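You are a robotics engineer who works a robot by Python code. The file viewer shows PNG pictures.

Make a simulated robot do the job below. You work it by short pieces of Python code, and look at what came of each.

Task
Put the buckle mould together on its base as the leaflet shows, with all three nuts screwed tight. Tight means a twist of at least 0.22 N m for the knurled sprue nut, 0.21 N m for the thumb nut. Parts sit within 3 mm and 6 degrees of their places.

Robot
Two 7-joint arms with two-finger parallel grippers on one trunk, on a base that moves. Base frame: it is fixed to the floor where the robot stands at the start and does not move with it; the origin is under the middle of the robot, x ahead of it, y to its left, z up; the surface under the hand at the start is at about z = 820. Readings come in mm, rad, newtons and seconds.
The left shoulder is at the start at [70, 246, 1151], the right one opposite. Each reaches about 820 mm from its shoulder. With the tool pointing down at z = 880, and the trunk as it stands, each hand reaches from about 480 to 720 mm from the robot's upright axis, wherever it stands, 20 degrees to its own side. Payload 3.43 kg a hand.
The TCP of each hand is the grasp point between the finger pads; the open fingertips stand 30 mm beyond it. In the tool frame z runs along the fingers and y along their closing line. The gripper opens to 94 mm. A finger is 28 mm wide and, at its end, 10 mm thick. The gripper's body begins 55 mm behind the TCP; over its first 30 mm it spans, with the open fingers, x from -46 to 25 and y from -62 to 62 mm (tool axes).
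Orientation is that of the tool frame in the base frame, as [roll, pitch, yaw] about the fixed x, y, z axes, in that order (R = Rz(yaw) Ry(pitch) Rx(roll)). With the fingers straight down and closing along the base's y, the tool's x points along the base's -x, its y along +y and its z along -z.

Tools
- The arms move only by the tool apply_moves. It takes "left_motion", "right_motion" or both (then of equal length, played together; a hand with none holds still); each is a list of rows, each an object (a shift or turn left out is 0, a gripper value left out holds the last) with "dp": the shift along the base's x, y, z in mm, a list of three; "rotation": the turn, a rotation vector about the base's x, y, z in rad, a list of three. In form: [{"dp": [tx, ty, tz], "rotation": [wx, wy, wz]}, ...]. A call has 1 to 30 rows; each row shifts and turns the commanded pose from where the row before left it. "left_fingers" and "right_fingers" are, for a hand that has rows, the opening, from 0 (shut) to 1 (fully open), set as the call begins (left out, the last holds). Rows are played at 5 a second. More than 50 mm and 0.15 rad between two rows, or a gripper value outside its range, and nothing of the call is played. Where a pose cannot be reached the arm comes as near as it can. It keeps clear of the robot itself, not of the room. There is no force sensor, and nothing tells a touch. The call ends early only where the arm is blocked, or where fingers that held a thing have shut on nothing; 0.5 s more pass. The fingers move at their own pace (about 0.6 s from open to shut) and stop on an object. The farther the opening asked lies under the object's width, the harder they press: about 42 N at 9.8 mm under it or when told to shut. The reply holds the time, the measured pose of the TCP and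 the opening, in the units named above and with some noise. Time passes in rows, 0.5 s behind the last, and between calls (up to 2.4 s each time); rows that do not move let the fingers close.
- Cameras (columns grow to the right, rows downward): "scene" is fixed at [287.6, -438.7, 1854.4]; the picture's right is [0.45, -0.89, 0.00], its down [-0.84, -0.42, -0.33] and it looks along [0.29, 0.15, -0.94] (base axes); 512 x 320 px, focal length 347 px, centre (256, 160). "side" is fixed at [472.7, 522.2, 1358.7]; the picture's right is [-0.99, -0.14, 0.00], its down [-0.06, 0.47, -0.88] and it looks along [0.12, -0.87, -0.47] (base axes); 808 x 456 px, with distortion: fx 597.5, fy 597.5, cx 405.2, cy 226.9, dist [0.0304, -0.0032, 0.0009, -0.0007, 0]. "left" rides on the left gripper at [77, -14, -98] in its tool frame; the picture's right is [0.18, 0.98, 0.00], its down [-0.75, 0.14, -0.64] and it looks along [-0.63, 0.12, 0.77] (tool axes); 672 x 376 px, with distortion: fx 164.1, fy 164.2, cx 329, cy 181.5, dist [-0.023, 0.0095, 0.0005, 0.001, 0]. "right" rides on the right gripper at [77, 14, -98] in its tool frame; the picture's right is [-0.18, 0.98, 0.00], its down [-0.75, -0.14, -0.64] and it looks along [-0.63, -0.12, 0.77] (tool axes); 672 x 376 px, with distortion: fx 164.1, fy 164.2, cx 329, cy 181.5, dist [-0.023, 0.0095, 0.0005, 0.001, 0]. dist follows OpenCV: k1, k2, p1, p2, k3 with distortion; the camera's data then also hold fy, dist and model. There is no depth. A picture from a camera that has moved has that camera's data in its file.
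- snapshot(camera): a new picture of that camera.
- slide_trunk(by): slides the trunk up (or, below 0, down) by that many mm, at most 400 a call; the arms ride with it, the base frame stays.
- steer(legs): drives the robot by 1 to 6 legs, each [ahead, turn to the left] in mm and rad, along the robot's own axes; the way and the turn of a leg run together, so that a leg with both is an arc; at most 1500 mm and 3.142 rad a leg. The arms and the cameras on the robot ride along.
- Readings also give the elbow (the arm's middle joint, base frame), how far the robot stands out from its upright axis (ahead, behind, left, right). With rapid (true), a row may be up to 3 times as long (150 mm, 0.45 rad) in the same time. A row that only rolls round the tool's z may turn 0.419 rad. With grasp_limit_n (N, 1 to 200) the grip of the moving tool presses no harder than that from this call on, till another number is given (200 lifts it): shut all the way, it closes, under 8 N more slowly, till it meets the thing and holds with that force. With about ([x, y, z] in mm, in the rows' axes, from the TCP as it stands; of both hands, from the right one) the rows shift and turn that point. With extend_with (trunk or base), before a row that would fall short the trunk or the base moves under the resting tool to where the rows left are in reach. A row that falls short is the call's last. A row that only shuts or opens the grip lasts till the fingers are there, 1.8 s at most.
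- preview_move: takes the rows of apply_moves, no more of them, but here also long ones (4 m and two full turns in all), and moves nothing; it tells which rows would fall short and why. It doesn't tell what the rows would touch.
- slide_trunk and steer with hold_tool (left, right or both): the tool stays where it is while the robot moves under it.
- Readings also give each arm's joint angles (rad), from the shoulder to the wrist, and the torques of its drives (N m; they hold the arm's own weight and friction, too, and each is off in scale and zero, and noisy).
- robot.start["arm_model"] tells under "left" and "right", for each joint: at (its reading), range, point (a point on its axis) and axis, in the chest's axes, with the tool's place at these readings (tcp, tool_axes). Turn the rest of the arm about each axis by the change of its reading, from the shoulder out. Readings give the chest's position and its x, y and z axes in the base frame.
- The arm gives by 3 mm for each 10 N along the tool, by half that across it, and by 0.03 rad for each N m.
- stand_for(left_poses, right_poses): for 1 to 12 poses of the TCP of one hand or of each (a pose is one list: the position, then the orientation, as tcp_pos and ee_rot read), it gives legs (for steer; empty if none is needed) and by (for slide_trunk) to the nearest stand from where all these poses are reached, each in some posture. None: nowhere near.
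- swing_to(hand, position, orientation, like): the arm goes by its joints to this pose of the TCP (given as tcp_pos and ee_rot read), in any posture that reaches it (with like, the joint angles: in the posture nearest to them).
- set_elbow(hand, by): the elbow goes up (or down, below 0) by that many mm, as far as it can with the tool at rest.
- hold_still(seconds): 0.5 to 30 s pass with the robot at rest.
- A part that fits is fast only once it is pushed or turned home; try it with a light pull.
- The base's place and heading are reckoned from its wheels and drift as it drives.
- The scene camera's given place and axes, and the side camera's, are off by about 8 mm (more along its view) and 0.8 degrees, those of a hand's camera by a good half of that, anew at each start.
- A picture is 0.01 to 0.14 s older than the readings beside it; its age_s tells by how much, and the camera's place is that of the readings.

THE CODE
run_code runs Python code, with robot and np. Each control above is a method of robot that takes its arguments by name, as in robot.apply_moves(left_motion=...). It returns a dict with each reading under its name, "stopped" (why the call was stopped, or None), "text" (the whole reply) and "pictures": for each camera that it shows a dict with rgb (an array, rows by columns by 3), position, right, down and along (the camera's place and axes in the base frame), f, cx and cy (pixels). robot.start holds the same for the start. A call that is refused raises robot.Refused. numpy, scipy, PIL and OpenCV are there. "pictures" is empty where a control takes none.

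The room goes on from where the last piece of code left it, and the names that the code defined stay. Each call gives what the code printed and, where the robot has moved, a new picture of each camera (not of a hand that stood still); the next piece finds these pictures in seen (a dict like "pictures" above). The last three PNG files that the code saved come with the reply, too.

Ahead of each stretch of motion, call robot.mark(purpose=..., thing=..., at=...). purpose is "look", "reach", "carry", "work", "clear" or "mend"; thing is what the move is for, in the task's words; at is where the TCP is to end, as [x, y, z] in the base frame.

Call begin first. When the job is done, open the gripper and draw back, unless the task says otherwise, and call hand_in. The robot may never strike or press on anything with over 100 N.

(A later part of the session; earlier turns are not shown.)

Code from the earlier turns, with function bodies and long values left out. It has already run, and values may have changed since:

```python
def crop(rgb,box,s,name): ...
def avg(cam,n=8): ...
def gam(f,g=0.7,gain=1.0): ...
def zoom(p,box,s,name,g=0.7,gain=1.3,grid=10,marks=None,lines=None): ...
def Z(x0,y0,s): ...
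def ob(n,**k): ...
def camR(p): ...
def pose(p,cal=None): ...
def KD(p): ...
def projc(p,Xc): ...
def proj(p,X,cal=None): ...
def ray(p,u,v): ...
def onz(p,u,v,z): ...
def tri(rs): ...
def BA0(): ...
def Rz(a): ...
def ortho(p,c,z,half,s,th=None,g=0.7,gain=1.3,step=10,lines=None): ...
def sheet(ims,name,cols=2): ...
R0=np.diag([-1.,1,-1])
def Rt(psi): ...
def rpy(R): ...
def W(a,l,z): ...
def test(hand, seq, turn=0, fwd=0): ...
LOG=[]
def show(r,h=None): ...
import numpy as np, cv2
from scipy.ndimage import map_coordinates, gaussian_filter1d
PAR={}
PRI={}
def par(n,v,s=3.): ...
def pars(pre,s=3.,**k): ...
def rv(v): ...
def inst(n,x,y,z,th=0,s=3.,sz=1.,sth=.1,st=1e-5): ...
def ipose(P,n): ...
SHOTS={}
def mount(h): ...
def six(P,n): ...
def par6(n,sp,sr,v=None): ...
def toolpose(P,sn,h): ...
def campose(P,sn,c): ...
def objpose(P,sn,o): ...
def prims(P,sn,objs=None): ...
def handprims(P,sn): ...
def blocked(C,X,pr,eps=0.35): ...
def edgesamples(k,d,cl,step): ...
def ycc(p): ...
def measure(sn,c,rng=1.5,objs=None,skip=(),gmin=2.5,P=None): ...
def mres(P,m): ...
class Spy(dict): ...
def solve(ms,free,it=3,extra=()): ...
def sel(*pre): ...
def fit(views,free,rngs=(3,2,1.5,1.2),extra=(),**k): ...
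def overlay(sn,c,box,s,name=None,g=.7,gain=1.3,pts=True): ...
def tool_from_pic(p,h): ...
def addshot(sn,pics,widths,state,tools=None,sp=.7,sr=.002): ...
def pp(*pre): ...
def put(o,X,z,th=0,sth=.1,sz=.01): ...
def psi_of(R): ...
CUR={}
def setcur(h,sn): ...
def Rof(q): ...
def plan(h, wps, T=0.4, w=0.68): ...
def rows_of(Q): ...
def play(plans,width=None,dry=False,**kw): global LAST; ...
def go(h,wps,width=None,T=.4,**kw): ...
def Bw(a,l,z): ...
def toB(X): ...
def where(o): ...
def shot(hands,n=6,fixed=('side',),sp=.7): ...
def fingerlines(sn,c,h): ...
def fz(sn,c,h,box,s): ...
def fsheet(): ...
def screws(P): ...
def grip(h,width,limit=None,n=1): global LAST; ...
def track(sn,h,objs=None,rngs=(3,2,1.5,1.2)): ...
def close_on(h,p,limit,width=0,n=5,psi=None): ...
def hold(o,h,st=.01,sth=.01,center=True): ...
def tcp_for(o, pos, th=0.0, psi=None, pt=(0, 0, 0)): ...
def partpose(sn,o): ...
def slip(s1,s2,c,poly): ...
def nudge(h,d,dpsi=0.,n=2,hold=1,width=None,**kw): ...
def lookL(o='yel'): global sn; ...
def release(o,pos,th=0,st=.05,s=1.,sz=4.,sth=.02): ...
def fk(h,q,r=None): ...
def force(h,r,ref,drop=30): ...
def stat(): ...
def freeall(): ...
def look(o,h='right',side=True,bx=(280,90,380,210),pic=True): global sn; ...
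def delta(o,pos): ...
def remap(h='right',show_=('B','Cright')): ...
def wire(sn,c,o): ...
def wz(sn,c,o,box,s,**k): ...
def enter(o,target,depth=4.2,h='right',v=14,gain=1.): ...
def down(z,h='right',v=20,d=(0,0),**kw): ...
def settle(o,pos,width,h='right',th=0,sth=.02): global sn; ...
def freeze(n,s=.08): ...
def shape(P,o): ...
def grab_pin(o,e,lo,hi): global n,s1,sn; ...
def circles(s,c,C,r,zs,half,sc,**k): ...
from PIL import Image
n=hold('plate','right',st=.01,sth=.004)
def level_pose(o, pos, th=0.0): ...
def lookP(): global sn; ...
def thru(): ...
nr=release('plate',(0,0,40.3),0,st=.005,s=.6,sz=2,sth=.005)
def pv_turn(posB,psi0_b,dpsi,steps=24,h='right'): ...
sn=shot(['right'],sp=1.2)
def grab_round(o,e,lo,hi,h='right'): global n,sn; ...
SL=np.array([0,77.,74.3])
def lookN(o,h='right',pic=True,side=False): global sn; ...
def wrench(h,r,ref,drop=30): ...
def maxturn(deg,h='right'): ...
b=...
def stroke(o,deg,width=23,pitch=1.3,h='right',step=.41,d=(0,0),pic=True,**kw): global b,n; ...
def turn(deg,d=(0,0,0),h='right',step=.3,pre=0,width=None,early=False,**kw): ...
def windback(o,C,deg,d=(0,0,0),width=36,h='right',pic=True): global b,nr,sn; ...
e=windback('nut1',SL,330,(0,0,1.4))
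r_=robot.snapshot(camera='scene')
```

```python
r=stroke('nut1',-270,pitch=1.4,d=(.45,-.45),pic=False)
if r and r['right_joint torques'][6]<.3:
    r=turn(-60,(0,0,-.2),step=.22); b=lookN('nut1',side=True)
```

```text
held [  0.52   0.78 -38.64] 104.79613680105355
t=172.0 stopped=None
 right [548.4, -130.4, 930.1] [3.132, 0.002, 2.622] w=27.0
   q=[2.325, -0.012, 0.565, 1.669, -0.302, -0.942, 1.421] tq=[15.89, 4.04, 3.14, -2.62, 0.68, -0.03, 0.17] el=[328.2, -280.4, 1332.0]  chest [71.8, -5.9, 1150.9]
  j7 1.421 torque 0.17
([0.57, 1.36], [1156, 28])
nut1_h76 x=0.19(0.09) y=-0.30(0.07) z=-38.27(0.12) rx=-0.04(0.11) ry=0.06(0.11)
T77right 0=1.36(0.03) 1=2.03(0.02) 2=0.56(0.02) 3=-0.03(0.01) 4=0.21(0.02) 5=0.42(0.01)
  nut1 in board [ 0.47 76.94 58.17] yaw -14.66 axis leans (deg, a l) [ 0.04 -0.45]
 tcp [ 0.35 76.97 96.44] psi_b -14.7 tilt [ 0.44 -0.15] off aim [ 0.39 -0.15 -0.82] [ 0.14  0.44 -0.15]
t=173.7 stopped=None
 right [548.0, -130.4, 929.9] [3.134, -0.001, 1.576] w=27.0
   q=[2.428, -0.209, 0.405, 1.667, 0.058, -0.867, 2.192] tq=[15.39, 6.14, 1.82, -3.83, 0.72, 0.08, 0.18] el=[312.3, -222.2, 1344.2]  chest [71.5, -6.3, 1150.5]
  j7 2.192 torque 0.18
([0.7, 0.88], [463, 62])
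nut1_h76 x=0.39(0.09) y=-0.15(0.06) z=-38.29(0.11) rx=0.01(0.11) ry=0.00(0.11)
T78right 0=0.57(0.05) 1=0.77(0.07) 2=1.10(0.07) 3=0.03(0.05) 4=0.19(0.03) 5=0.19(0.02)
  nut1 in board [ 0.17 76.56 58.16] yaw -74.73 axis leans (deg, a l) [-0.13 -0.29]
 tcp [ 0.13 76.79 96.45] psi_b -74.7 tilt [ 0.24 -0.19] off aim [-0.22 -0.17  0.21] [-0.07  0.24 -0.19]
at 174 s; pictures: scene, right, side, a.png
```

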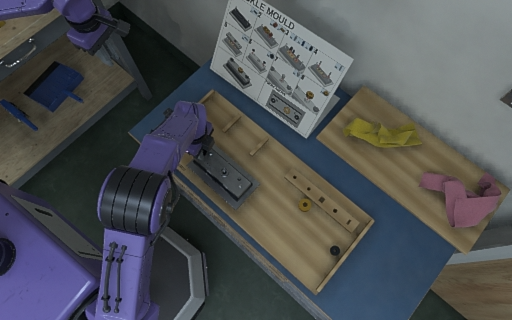

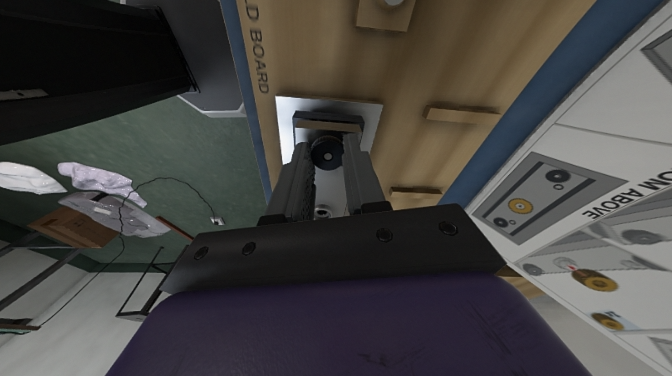

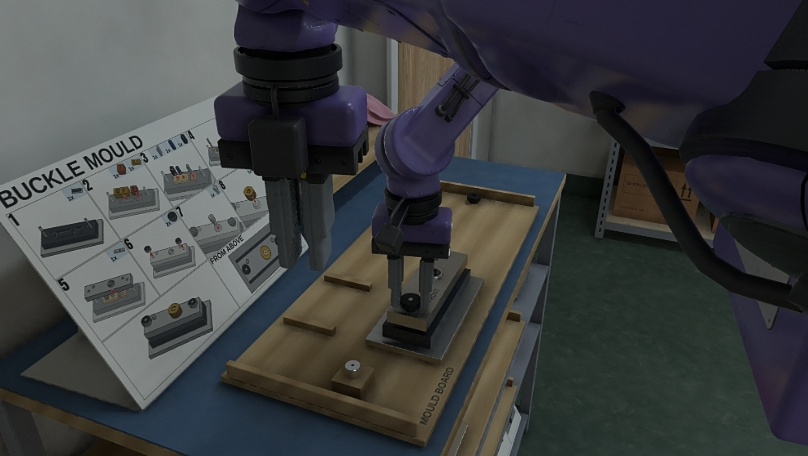

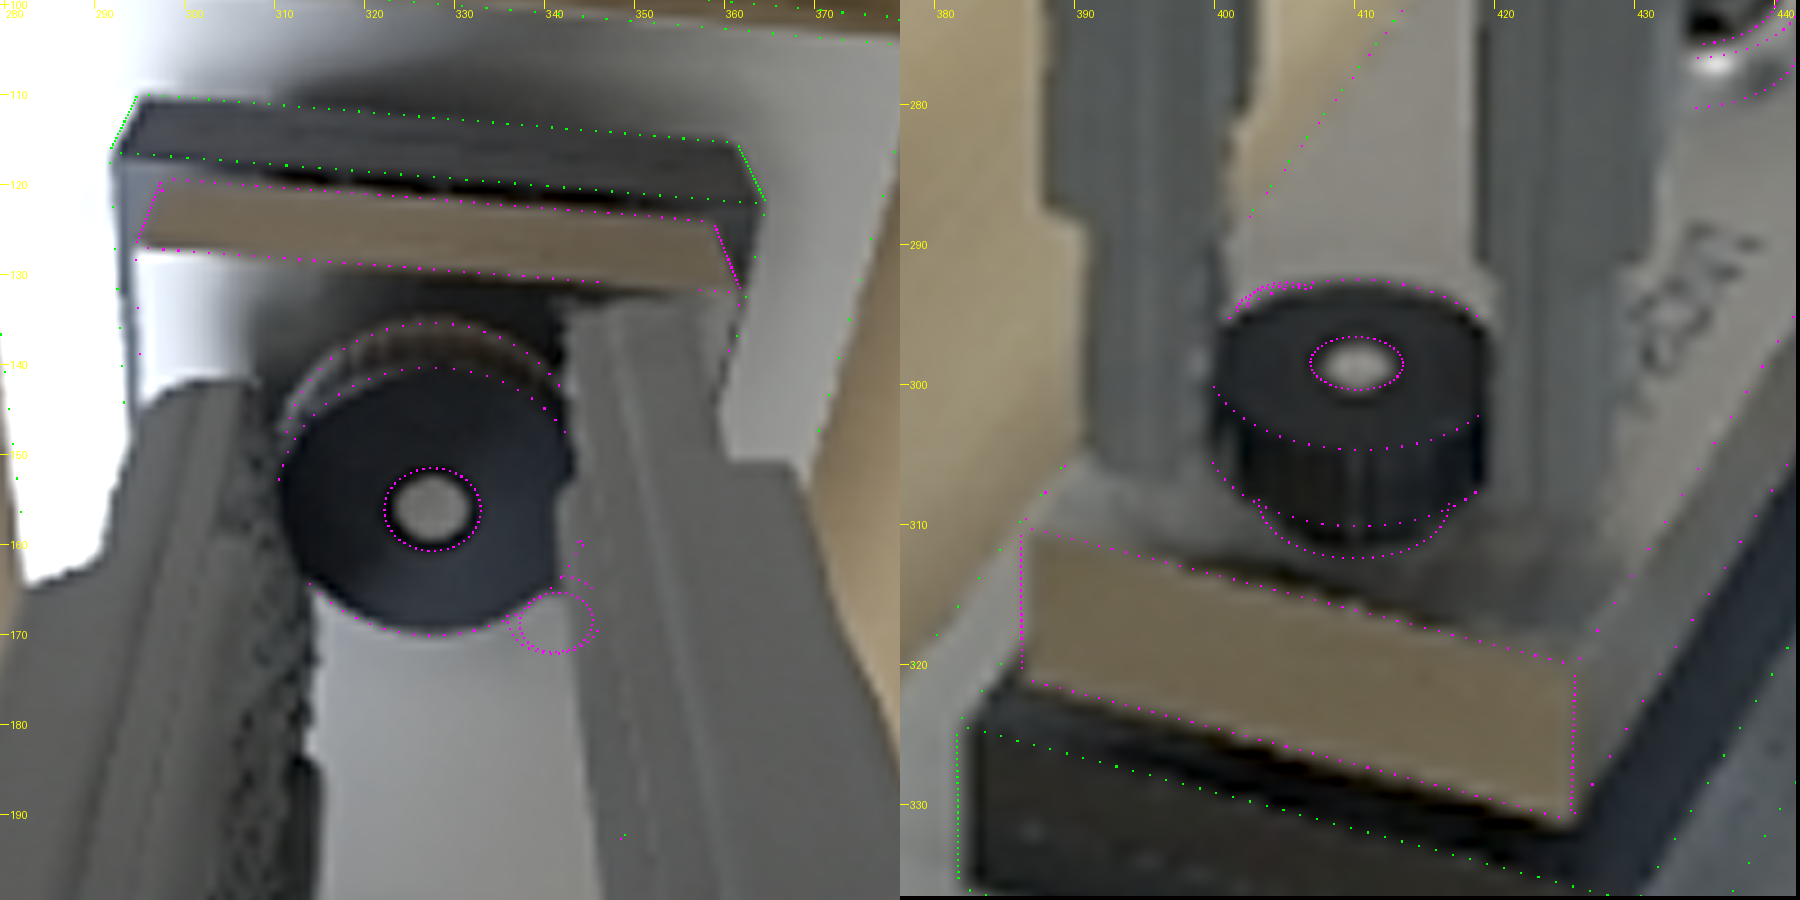

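```python
e=windback('nut1',SL,285,(0.1,-.1,1.1)); print(b)
```

```text
t=177.3 stopped=None
 right [545.2, -131.9, 931.5] [3.136, 0.003, 0.276] w=36.0
   q=[1.754, 0.422, 1.279, 1.663, -0.942, -1.611, -1.899] tq=[17.62, 0.93, 6.7, -0.74, 0.01, 0.04, 0.05] el=[351.9, -396.0, 1192.3]  chest [71.4, -6.0, 1150.8]
  j7 -1.899 torque 0.05
track ([0.7], [1103])
T79right 0=0.77(0.03) 1=-0.05(0.02) 2=0.95(0.03) 3=0.05(0.01) 4=0.14(0.02) 5=-0.16(0.00)
 off from aim [-0.86  0.09  0.47] deg [ 0.14 -0.22  0.15]  in board [-0.62 76.57 98.02] psi 210.4116509395245 tilt [-0.22  0.15]
([0.54, 0.58], [119, 16])
  nut1 in board [ 0.14 77.13 58.74] yaw -0.00 axis leans (deg, a l) [0.   0.01]
 nut in hand frame [ -1.08  -0.22 -39.28]  tips z 68.72
[ 0.14 77.13 58.74]
at 177 s; pictures: scene, right, side, a.png
```

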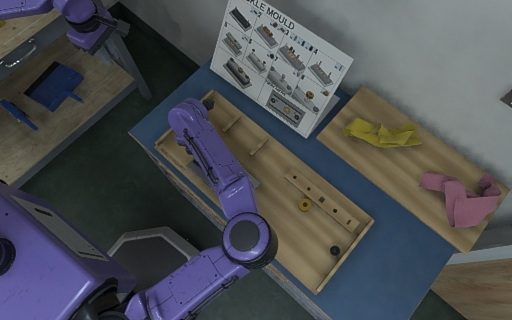

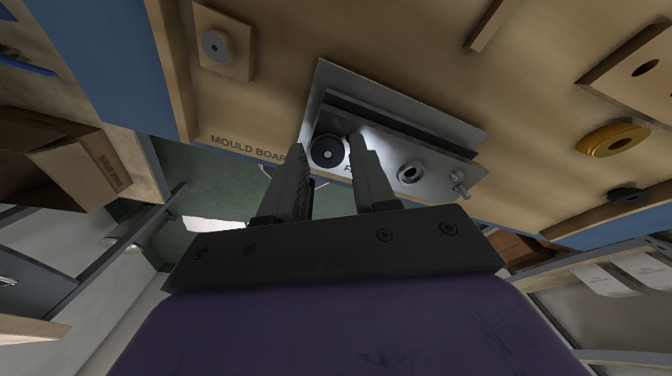

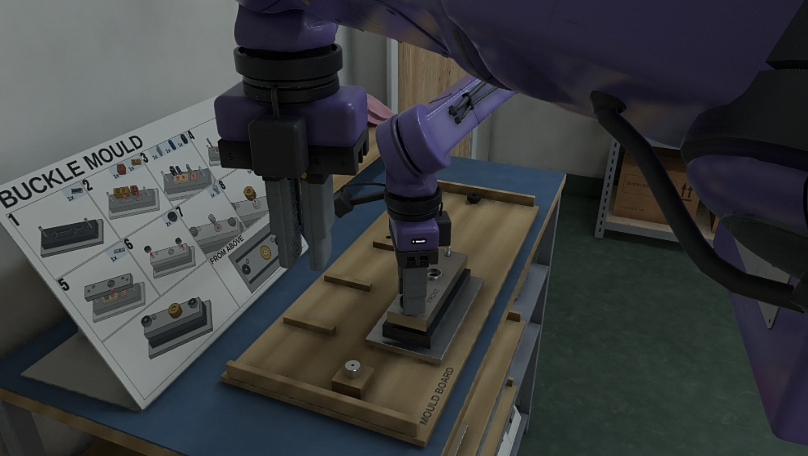

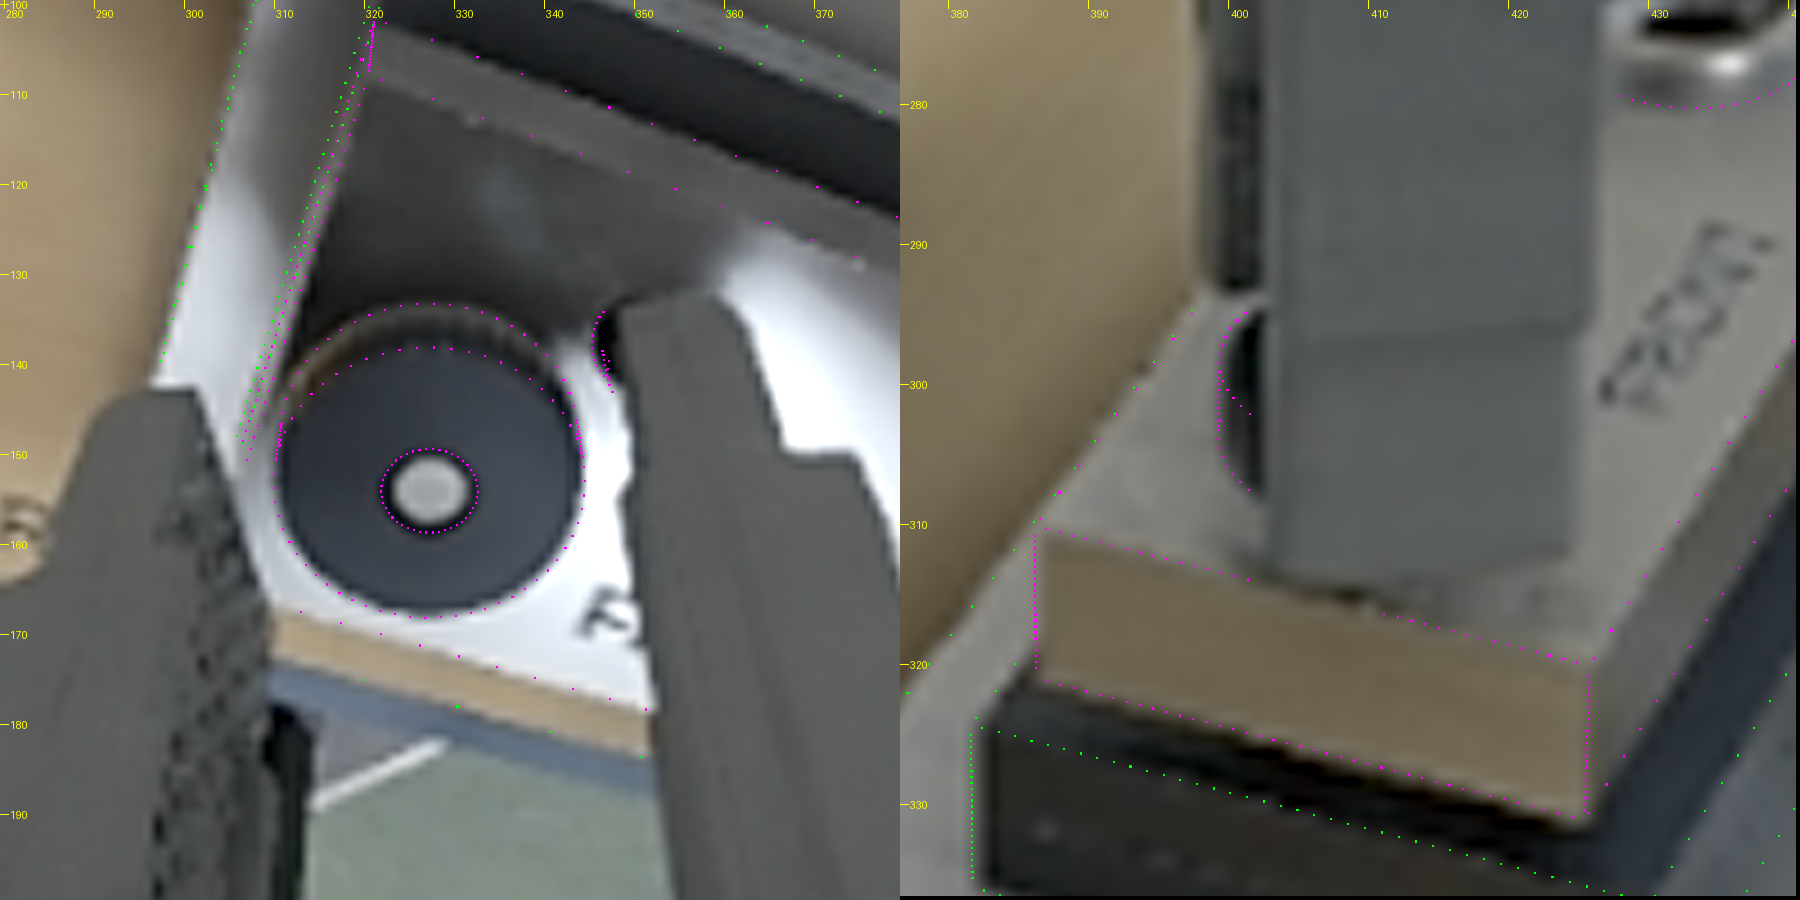

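```python
nudge('right',(.6,.45,-.5),n=1,hold=0,width=32)
TQ=[]
r=stroke('nut1',-75,width=22,pitch=1.25,pic=False); TQ.append((75,r['right_joint torques'][6]))
tot=75
while r and TQ[-1][1]<.42 and tot<275:
    r=turn(-25,(0,0,-.08),step=.22); tot+=25; TQ.append((tot,r['right_joint torques'][6]))
print(TQ); b=lookN('nut1',side=True)
```

```text
t=177.9 stopped=None
 right [547.3, -129.8, 930.8] [3.136, 0.003, 0.269] w=31.9
   q=[1.754, 0.417, 1.278, 1.656, -0.941, -1.609, -1.895] tq=[17.28, 0.21, 6.67, -0.92, 0.04, 0.07, 0.07] el=[357.7, -394.1, 1191.4]  chest [71.4, -6.0, 1150.7]
held [ -0.33  -0.13 -38.78] 149.58816758884447
t=180.0 stopped=None
 right [547.3, -131.0, 929.8] [3.138, 0.004, -1.039] w=26.9
   q=[1.944, 0.346, 1.052, 1.656, -0.824, -1.396, -0.724] tq=[18.9, 2.19, 6.85, -2.24, -0.26, 0.04, 0.03] el=[351.5, -375.2, 1239.2]  chest [71.4, -6.0, 1150.3]
  j7 -0.724 torque 0.03
([0.67, 0.82], [681, 52])
nut1_h79 x=0.52(0.06) y=-0.08(0.06) z=-38.25(0.07) rx=0.01(0.11) ry=0.04(0.11)
T80right 0=-0.12(0.03) 1=0.48(0.03) 2=-0.18(0.04) 3=-0.02(0.02) 4=0.13(0.02) 5=-0.02(0.01)
  nut1 in board [ 0.12 77.27 58.42] yaw 135.33 axis leans (deg, a l) [0.38 0.08]
 tcp [ 0.69 76.88 96.66] psi_b 135.3 tilt [0.06 0.39] off aim [ 0.71 -0.14 -0.6 ] [-0.08  0.06  0.39]
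t=181.1 stopped=None
 right [547.1, -130.9, 929.7] [3.137, -0.001, -1.477] w=26.9
   q=[2.009, 0.304, 0.972, 1.656, -0.777, -1.321, -0.332] tq=[19.05, 0.76, 6.75, -1.97, 0.51, 0.4, 0.16] el=[351.1, -365.5, 1254.3]  chest [71.7, -6.4, 1151.2]
  j7 -0.332 torque 0.16
t=182.1 stopped=None
 right [547.1, -130.8, 929.7] [3.136, -0.009, -1.914] w=26.9
   q=[2.073, 0.253, 0.892, 1.653, -0.707, -1.251, 0.044] tq=[19.23, 1.2, 6.64, -2.98, 0.39, 0.58, 0.17] el=[346.7, -351.0, 1274.1]  chest [71.3, -6.5, 1150.5]
  j7 0.044 torque 0.17
t=183.1 stopped=None
 right [547.0, -130.8, 929.6] [3.137, -0.007, -2.35] w=26.9
   q=[2.133, 0.204, 0.817, 1.653, -0.635, -1.178, 0.41] tq=[19.4, 2.74, 5.72, -3.76, 0.01, 0.47, 0.14] el=[345.0, -337.7, 1287.7]  chest [71.2, -6.3, 1150.8]
  j7 0.410 torque 0.14
t=184.1 stopped=None
 right [546.9, -130.7, 929.5] [3.137, -0.005, -2.787] w=26.9
   q=[2.196, 0.145, 0.735, 1.655, -0.546, -1.101, 0.764] tq=[19.15, 3.45, 5.04, -4.23, 0.02, 0.35, 0.17] el=[340.8, -322.6, 1302.2]  chest [71.2, -6.2, 1150.8]
  j7 0.764 torque 0.17
t=185.1 stopped=None
 right [546.9, -130.7, 929.4] [3.137, -0.004, 3.065] w=26.9
   q=[2.255, 0.077, 0.658, 1.656, -0.44, -1.031, 1.103] tq=[18.98, 4.08, 4.3, -4.61, 0.17, 0.46, 0.24] el=[338.3, -301.4, 1318.3]  chest [71.2, -6.4, 1150.6]
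  j7 1.103 torque 0.24
t=186.2 stopped=None
 right [546.9, -130.6, 929.4] [3.141, -0.005, 2.626] w=26.9
   q=[2.311, -0.003, 0.578, 1.66, -0.314, -0.965, 1.433] tq=[20.16, 6.32, 2.89, -5.64, -0.29, 0.26, 0.26] el=[330.1, -282.2, 1328.5]  chest [71.2, -6.0, 1151.0]
  j7 1.433 torque 0.26
t=187.2 stopped=None
 right [546.8, -130.0, 930.4] [-3.139, -0.001, 2.186] w=26.9
   q=[2.361, -0.086, 0.506, 1.66, -0.176, -0.92, 1.766] tq=[18.89, 8.33, 2.77, -5.75, -0.13, 0.33, 0.26] el=[325.0, -254.4, 1335.3]  chest [71.5, -6.3, 1151.0]
  j7 1.766 torque 0.26
t=188.4 stopped=None
 right [546.9, -130.1, 930.4] [-3.141, -0.004, 1.754] w=26.9
   q=[2.407, -0.171, 0.433, 1.662, -0.009, -0.885, 2.066] tq=[18.41, 8.06, 1.57, -5.61, 0.11, 0.12, 0.21] el=[316.9, -233.5, 1342.0]  chest [71.7, -6.1, 1151.0]
  j7 2.066 torque 0.21
[(75, 0.03), (100, 0.16), (125, 0.17), (150, 0.14), (175, 0.17), (200, 0.24), (225, 0.26), (250, 0.26), (275, 0.21)]
([0.73, 1.08], [525, 53])
nut1_h79 x=0.49(0.08) y=0.01(0.06) z=-38.56(0.11) rx=-0.02(0.11) ry=0.04(0.11)
T81right 0=1.70(0.04) 1=-0.66(0.07) 2=0.39(0.06) 3=0.24(0.05) 4=0.15(0.02) 5=0.10(0.02)
  nut1 in board [ 0.18 77.02 57.77] yaw -64.64 axis leans (deg, a l) [ 0.36 -0.39]
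 tcp [ 0.18 77.21 96.34] psi_b -64.6 tilt [0.44 0.22] off aim [-0.51  0.33  0.31] [0.03 0.44 0.22]
at 188 s; pictures: scene, right, side, a.png
```

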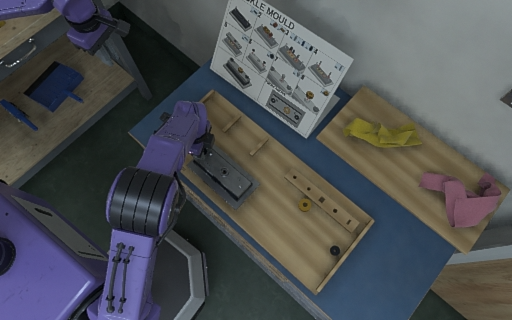

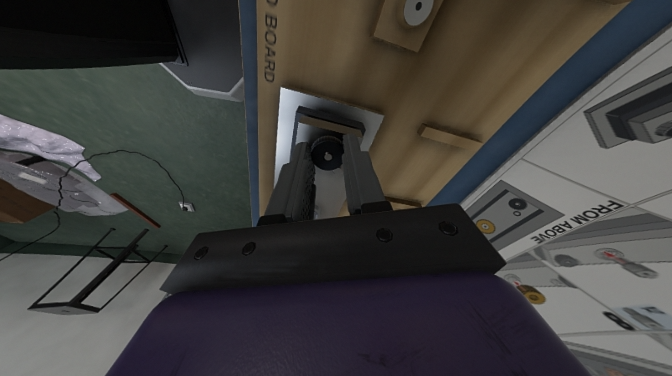

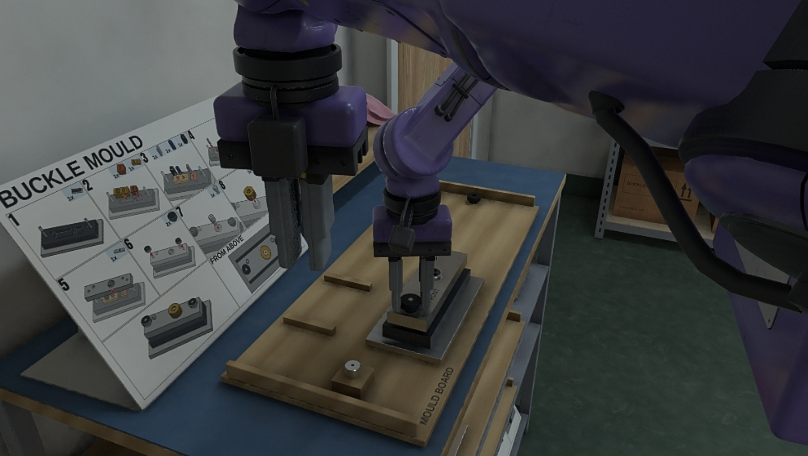

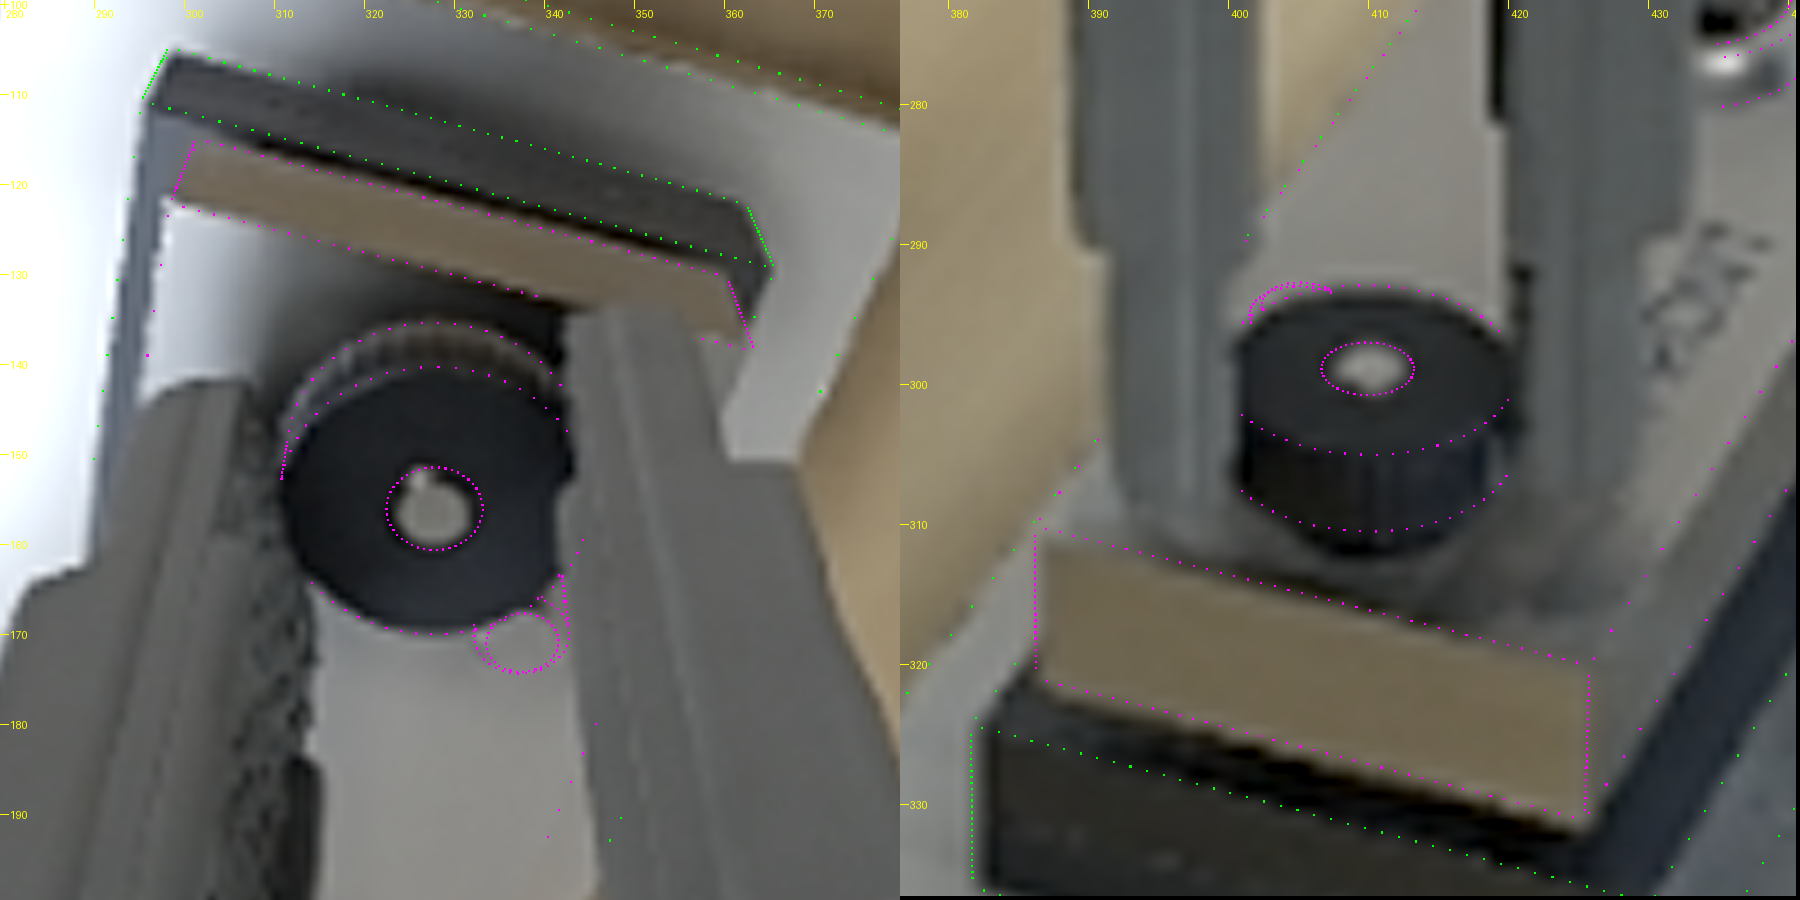

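```python
def rest(k=3,h='right'):
    global LAST
    v=[]
    for i in range(k):
        r=robot.hold_still(seconds=.5); LAST=r; LOG.append({k_:v_ for k_,v_ in r.items() if k_!='pictures'}); v.append(r[h+'_joint torques'])
    v=np.array(v); print('j7',v[:,6],'mean',v.mean(0)); return v.mean(0)
rest(3)
def knurl(s,o,h='right',r=None,zs=(9,14.5),rng=(-50,50)):
    # brightness along the rim, against the angle in the hand's frame
    p=SHOTS[s]['pics'][h]; Rc,tc=campose(PAR,s,h); R,t=objpose(PAR,s,o); Rh=toolpose(PAR,s,h)[0]@R0
    r=r or PAR[('snut' if o=='snut' else 'nut')+'.r']-.2
    A=np.radians(180+np.arange(rng[0],rng[1],.25)); Zs=np.linspace(*zs,12)
    X=np.array([[t+Rh@[r*np.cos(a_),r*np.sin(a_),z] for a_ in A] for z in Zs]); U=projc(p,(X.reshape(-1,3)-tc)@Rc)
    return map_coordinates(p['f32'].mean(2),[U[:,1],U[:,0]],order=3).reshape(len(Zs),-1)
import matplotlib; matplotlib.use('Agg')
```

```text
j7 [0.16 0.16 0.16] mean [19.07  8.58  1.45 -5.51 -0.06  0.2   0.16]
Traceback (most recent call last):
  File "code100", line 15, in <module>
    import matplotlib; matplotlib.use('Agg')
    ^^^^^^^^^^^^^^^^^
ModuleNotFoundError: No module named 'matplotlib'
at 190 s; pictures: scene, side
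```

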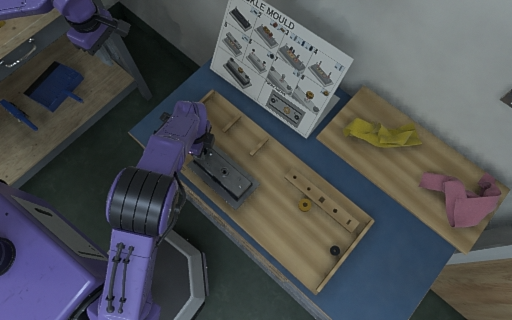

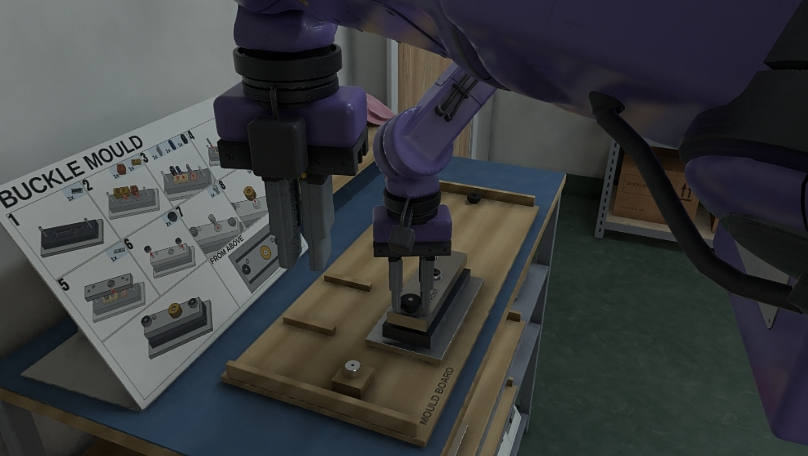

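```python
from PIL import ImageDraw
def kstrip(ss,o,name='k.png',h='right',**kw):
    ims=[]; prof={}
    for s in ss:
        K=knurl(s,o,h,**kw); v=K.mean(0); v=np.log(v+3); v=v-gaussian_filter1d(v,20); prof[s]=v
        im=Image.fromarray(np.clip(128+np.tile(v/v.std()*45,(10,1)),0,255).astype(np.uint8)).resize((1600,70),Image.BICUBIC).convert('RGB'); ImageDraw.Draw(im).text((4,4),s,fill=(255,255,0)); ims.append(im)
        A=np.arange(len(v))*.25-len(v)*.125; w=np.hanning(len(v)); Ns=np.arange(20,80,.5); F=np.array([(w*v*np.exp(-1j*N*np.radians(A))).sum() for N in Ns]); k=np.abs(F).argmax()
        print(s,'teeth',Ns[k],'amp %.3f'%(abs(F[k])/w.sum()),'phase deg of period %.0f'%np.degrees(np.angle(F[k])))
    sheet(ims,name,1); return prof
prof=kstrip(['67','68','69','70','71','77','78','80','81'],'nut1')
```

```text
67 teeth 37.5 amp 0.030 phase deg of period -51
68 teeth 37.0 amp 0.027 phase deg of period -41
69 teeth 38.0 amp 0.039 phase deg of period -93
70 teeth 38.0 amp 0.043 phase deg of period -127
71 teeth 35.5 amp 0.056 phase deg of period -56
77 teeth 33.5 amp 0.054 phase deg of period 118
78 teeth 35.0 amp 0.049 phase deg of period 100
80 teeth 38.0 amp 0.053 phase deg of period -160
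81 teeth 35.5 amp 0.049 phase deg of period -102
at 190 s; pictures: k.png
```

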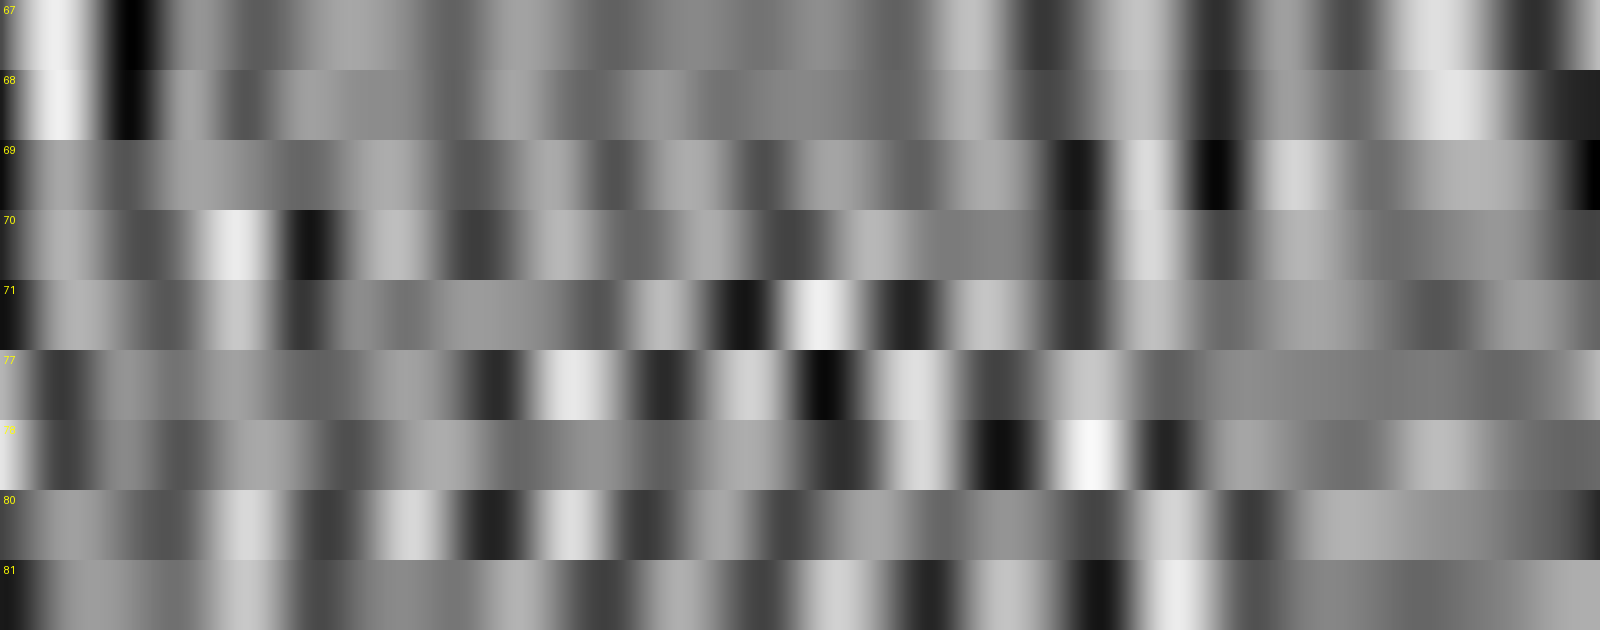

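```python
r=turn(-25,(0,-.3,-1.0),step=.22,pre=1,width=0)
if r:
    b=lookN('nut1',side=True,pic=False); prof=kstrip(['78','80','81',sn],'nut1')
```

```text
t=191.4 stopped=None
 right [547.0, -130.1, 930.3] [3.141, -0.003, 1.324] w=26.4
   q=[2.442, -0.248, 0.374, 1.662, 0.143, -0.871, 2.389] tq=[17.86, 8.11, 0.57, -5.07, 0.29, 0.21, 0.3] el=[310.5, -209.4, 1343.9]  chest [72.1, -6.0, 1149.2]
  j7 2.389 torque 0.30
([0.83, 0.67], [452, 54])
nut1_h79 x=0.40(0.08) y=-0.22(0.06) z=-38.59(0.11) rx=0.04(0.11) ry=0.01(0.11)
T82right 0=0.48(0.06) 1=0.04(0.07) 2=1.13(0.08) 3=0.43(0.05) 4=0.18(0.04) 5=0.29(0.03)
  nut1 in board [ 0.01 76.98 57.88] yaw -89.21 axis leans (deg, a l) [ 0.13 -0.57]
 tcp [ 0.34 77.01 96.47] psi_b -89.2 tilt [0.58 0.02] off aim [0.16 0.1  1.14] [0.43 0.58 0.02]
78 teeth 35.0 amp 0.049 phase deg of period 100
80 teeth 38.0 amp 0.051 phase deg of period -120
81 teeth 35.5 amp 0.052 phase deg of period -63
82 teeth 37.0 amp 0.050 phase deg of period -82
at 191 s; pictures: scene, right, side, k.png
```

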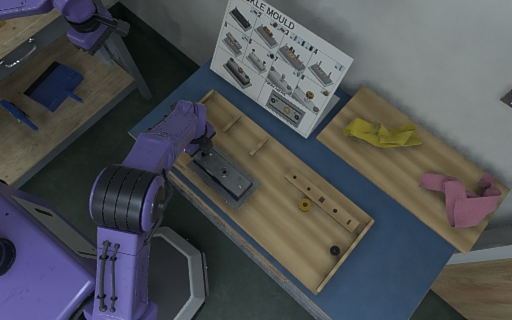

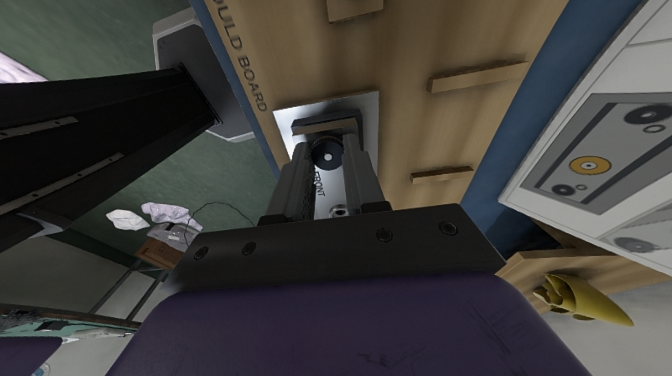

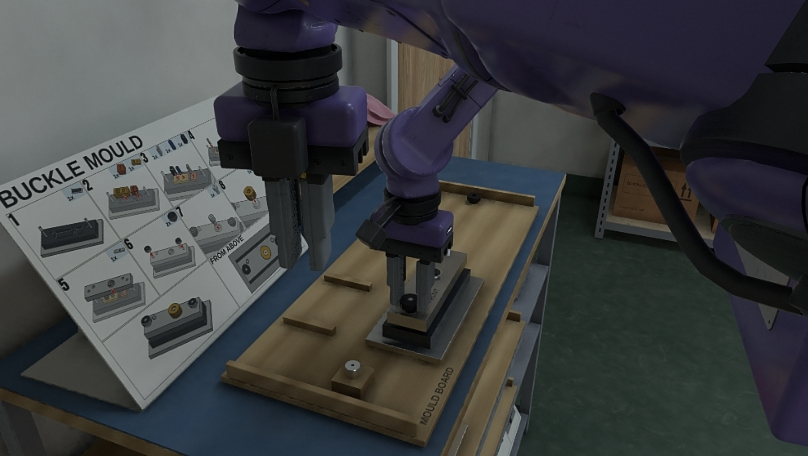

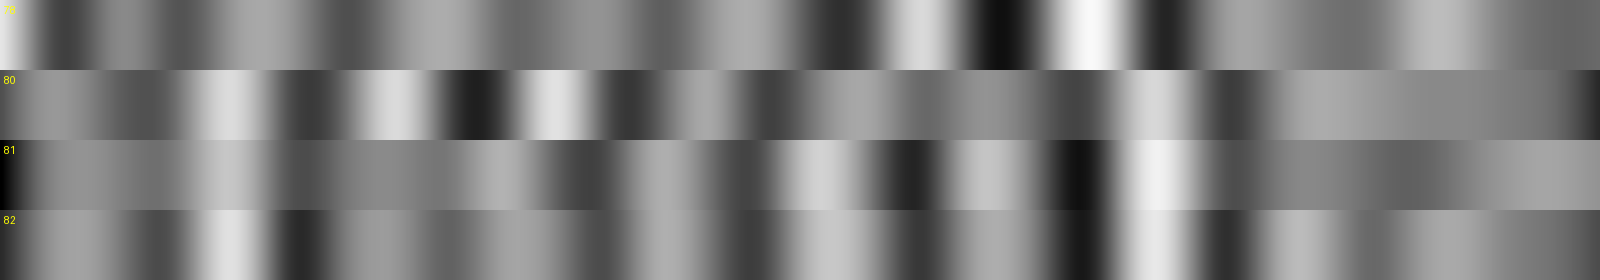

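```python
def platecheck(s,views):
    old=SHOTS[s]['state']['plate'] if 'state' in SHOTS[s] else None
    nm='plate_c'+s; o_=old[1]; inst(nm,PAR[o_+'.x'],PAR[o_+'.y'],PAR[o_+'.z'],PAR[o_+'.th'],s=.3,sz=2,sth=.003,st=.03); SHOTS[s]['state']['plate']=('B',nm)
    print(fit([(s,c,['plate']) for c in views],sel(nm),rngs=(3,2,1.5,1.2))); pp(nm); SHOTS[s]['state']['plate']=old
print(SHOTS[sn].keys())
for s in ('64','71','78',sn): platecheck(s,['side'])
sheet([overlay('71','side',(375,235,490,355),8),overlay(sn,'side',(375,235,490,355),8)],'a.png')
print([(l['right_joint angles'][6],l['right_joint torques'][6]) for l in LOG if 'right_joint angles' in l and l['time_s']<144])
```

```text
dict_keys(['pics', 'state', 'tool', 'read', 'cmd'])
([0.36], [327])
plate_c64 x=-0.21(0.11) y=0.67(0.27) z=40.46(0.19) th=-0.05(0.04) rx=-0.05(0.04) ry=-0.09(0.14)
([0.33], [211])
plate_c71 x=-0.22(0.11) y=0.59(0.28) z=40.50(0.21) th=-0.00(0.04) rx=-0.07(0.07) ry=-0.30(0.18)
([0.34], [205])
plate_c78 x=-0.32(0.11) y=0.52(0.28) z=40.42(0.21) th=0.00(0.05) rx=-0.08(0.07) ry=-0.21(0.18)
([0.3], [189])
plate_c82 x=0.00(0.11) y=0.58(0.28) z=40.79(0.22) th=0.31(0.05) rx=-0.77(0.08) ry=-0.25(0.18)
[(-0.442, 0.05), (-1.581, 0.12), (-1.581, 0.1), (-1.581, 0.11), (-1.581, 0.1), (-1.581, 0.1), (-1.581, 0.1), (-1.581, 0.1), (-1.581, 0.11), (-1.581, 0.1), (-1.581, 0.11), (-1.581, 0.11), (-1.581, 0.1), (-1.581, 0.1), (-1.581, 0.1), (-1.581, 0.09), (-1.581, 0.1), (-1.581, 0.1), (-1.607, 0.09), (-1.607, 0.15), (-1.178, 0.05), (-1.182, 0.16), (-1.18, 0.1), (-1.18, 0.13), (-1.185, 0.07), (-1.185, 0.1), (-1.185, 0.16), (-1.18, 0.13), (-1.182, 0.05), (-1.182, 0.09), (-1.063, 0.05), (-1.07, 0.08), (-1.065, 0.11), (0.899, 0.05), (0.894, 0.08), (0.89, 0.08), (0.89, 0.1), (0.159, 0.04), (0.131, 0.07), (0.131, 0.11), (0.803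, 0.06), (0.796, 0.08), (0.796, 0.07), (0.791, 0.09), (0.785, 0.17), (0.785, 0.11), (-0.459, 0.09), (-0.457, 0.1), (-0.323, 0.14), (-0.323, 0.14), (-0.326, 0.1), (-0.325, 0.17), (-0.325, 0.11), (-0.841, 0.06), (-0.838, 0.17), (-0.297, 0.06), (-0.298, 0.08), (-0.304, 0.04), (-0.305, 0.1), (-0.304, 0.11), (-0.915, 0.09), (-0.913, 0.11), (-0.415, 0.15), (-0.417, 0.05), (-0.417, 0.12), (-0.417, 0.09), (-0.571, 0.1), (-0.571, 0.06), (-0.471, 0.1), (-0.323, 0.17), (-0.323, 0.1), (-0.328, 0.07), (-0.328, 0.11), (-0.33, -0.03), (-0.328, 0.04), (0.522, 0.16), (0.513, 0.05), (0.513, 0.1), (-1.791, 0.07), (-1.791, 0.09), (-1.791, 0.11)]
at 191 s; pictures: a.png
```

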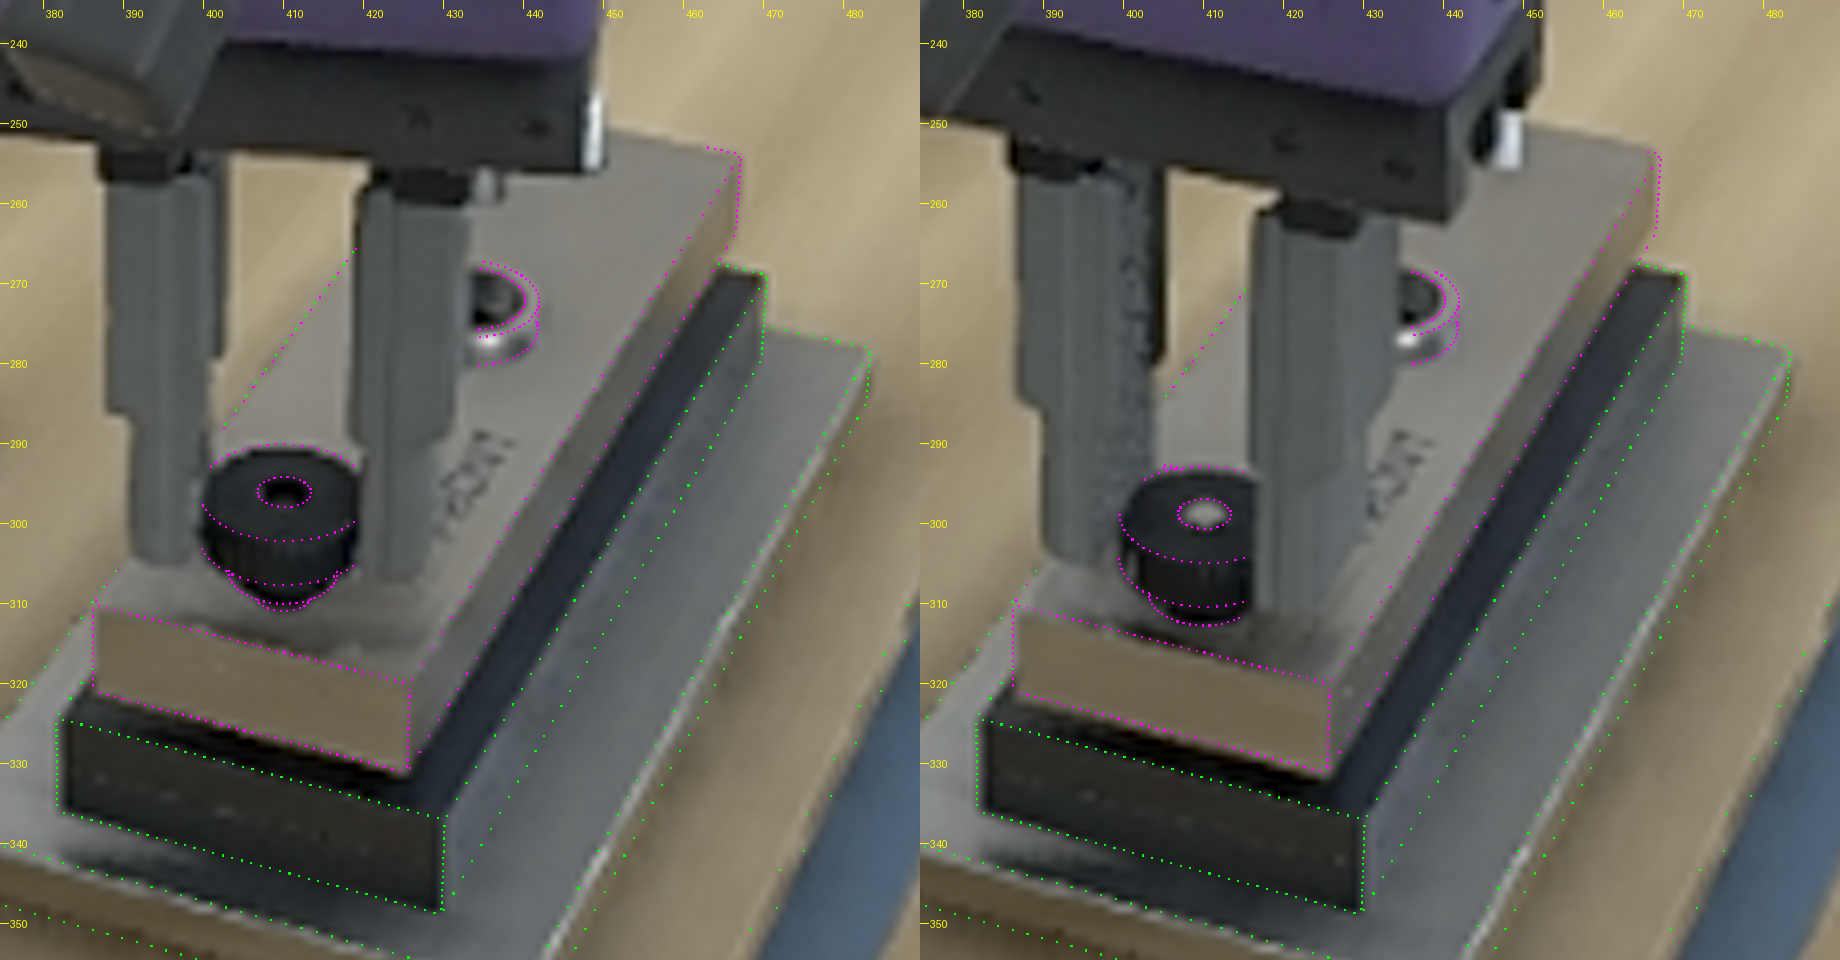

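```python
robot.mark(purpose='mend',thing='first thumb nut',at=[float(x) for x in CUR['right'][:3]])
r=turn(95,(0,0,.2),step=.35)
if r:
    b=lookN('nut1',side=True,pic=False); platecheck(sn,['side']); platecheck(sn,['side','right']); prof=kstrip(['80','81','82',sn],'nut1')
    sheet([overlay(sn,'right',(140,50,400,220),3.8),overlay(sn,'side',(375,235,490,355),8)],'a.png')
```

```text
t=193.1 stopped=None
 right [546.8, -130.2, 930.7] [-3.142, 0.003, 2.98] w=26.4
   q=[2.269, 0.063, 0.644, 1.66, -0.428, -1.018, 1.176] tq=[18.63, 6.32, 4.22, -4.96, -0.49, 0.39, -0.03] el=[335.3, -297.5, 1319.5]  chest [71.7, -6.0, 1149.6]
  j7 1.176 torque -0.03
([0.56, 0.91], [1219, 16])
nut1_h79 x=0.36(0.08) y=-0.06(0.07) z=-38.58(0.11) rx=-0.03(0.11) ry=0.04(0.11)
T83right 0=0.62(0.03) 1=-0.91(0.02) 2=-0.48(0.02) 3=-0.00(0.00) 4=0.10(0.02) 5=-0.26(0.01)
  nut1 in board [-0.08 77.14 57.8 ] yaw 5.35 axis leans (deg, a l) [0.1  0.08]
 tcp [-0.4  77.21 96.38] psi_b 5.3 tilt [-0.03  0.07] off aim [-0.74  0.2  -0.29] [-0.45 -0.03  0.07]
([0.34], [248])
plate_c83 x=-0.12(0.11) y=0.56(0.28) z=40.45(0.20) th=0.20(0.04) rx=-0.15(0.04) ry=-0.06(0.16)
([0.4, 0.48], [247, 305])
plate_c83 x=-0.24(0.04) y=0.50(0.04) z=40.42(0.05) th=0.14(0.02) rx=-0.12(0.03) ry=0.09(0.08)
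80 teeth 38.0 amp 0.052 phase deg of period -145
81 teeth 35.5 amp 0.051 phase deg of period -86
82 teeth 37.0 amp 0.050 phase deg of period -107
83 teeth 34.5 amp 0.045 phase deg of period -64
at 193 s; pictures: scene, right, side, k.png, a.png
```

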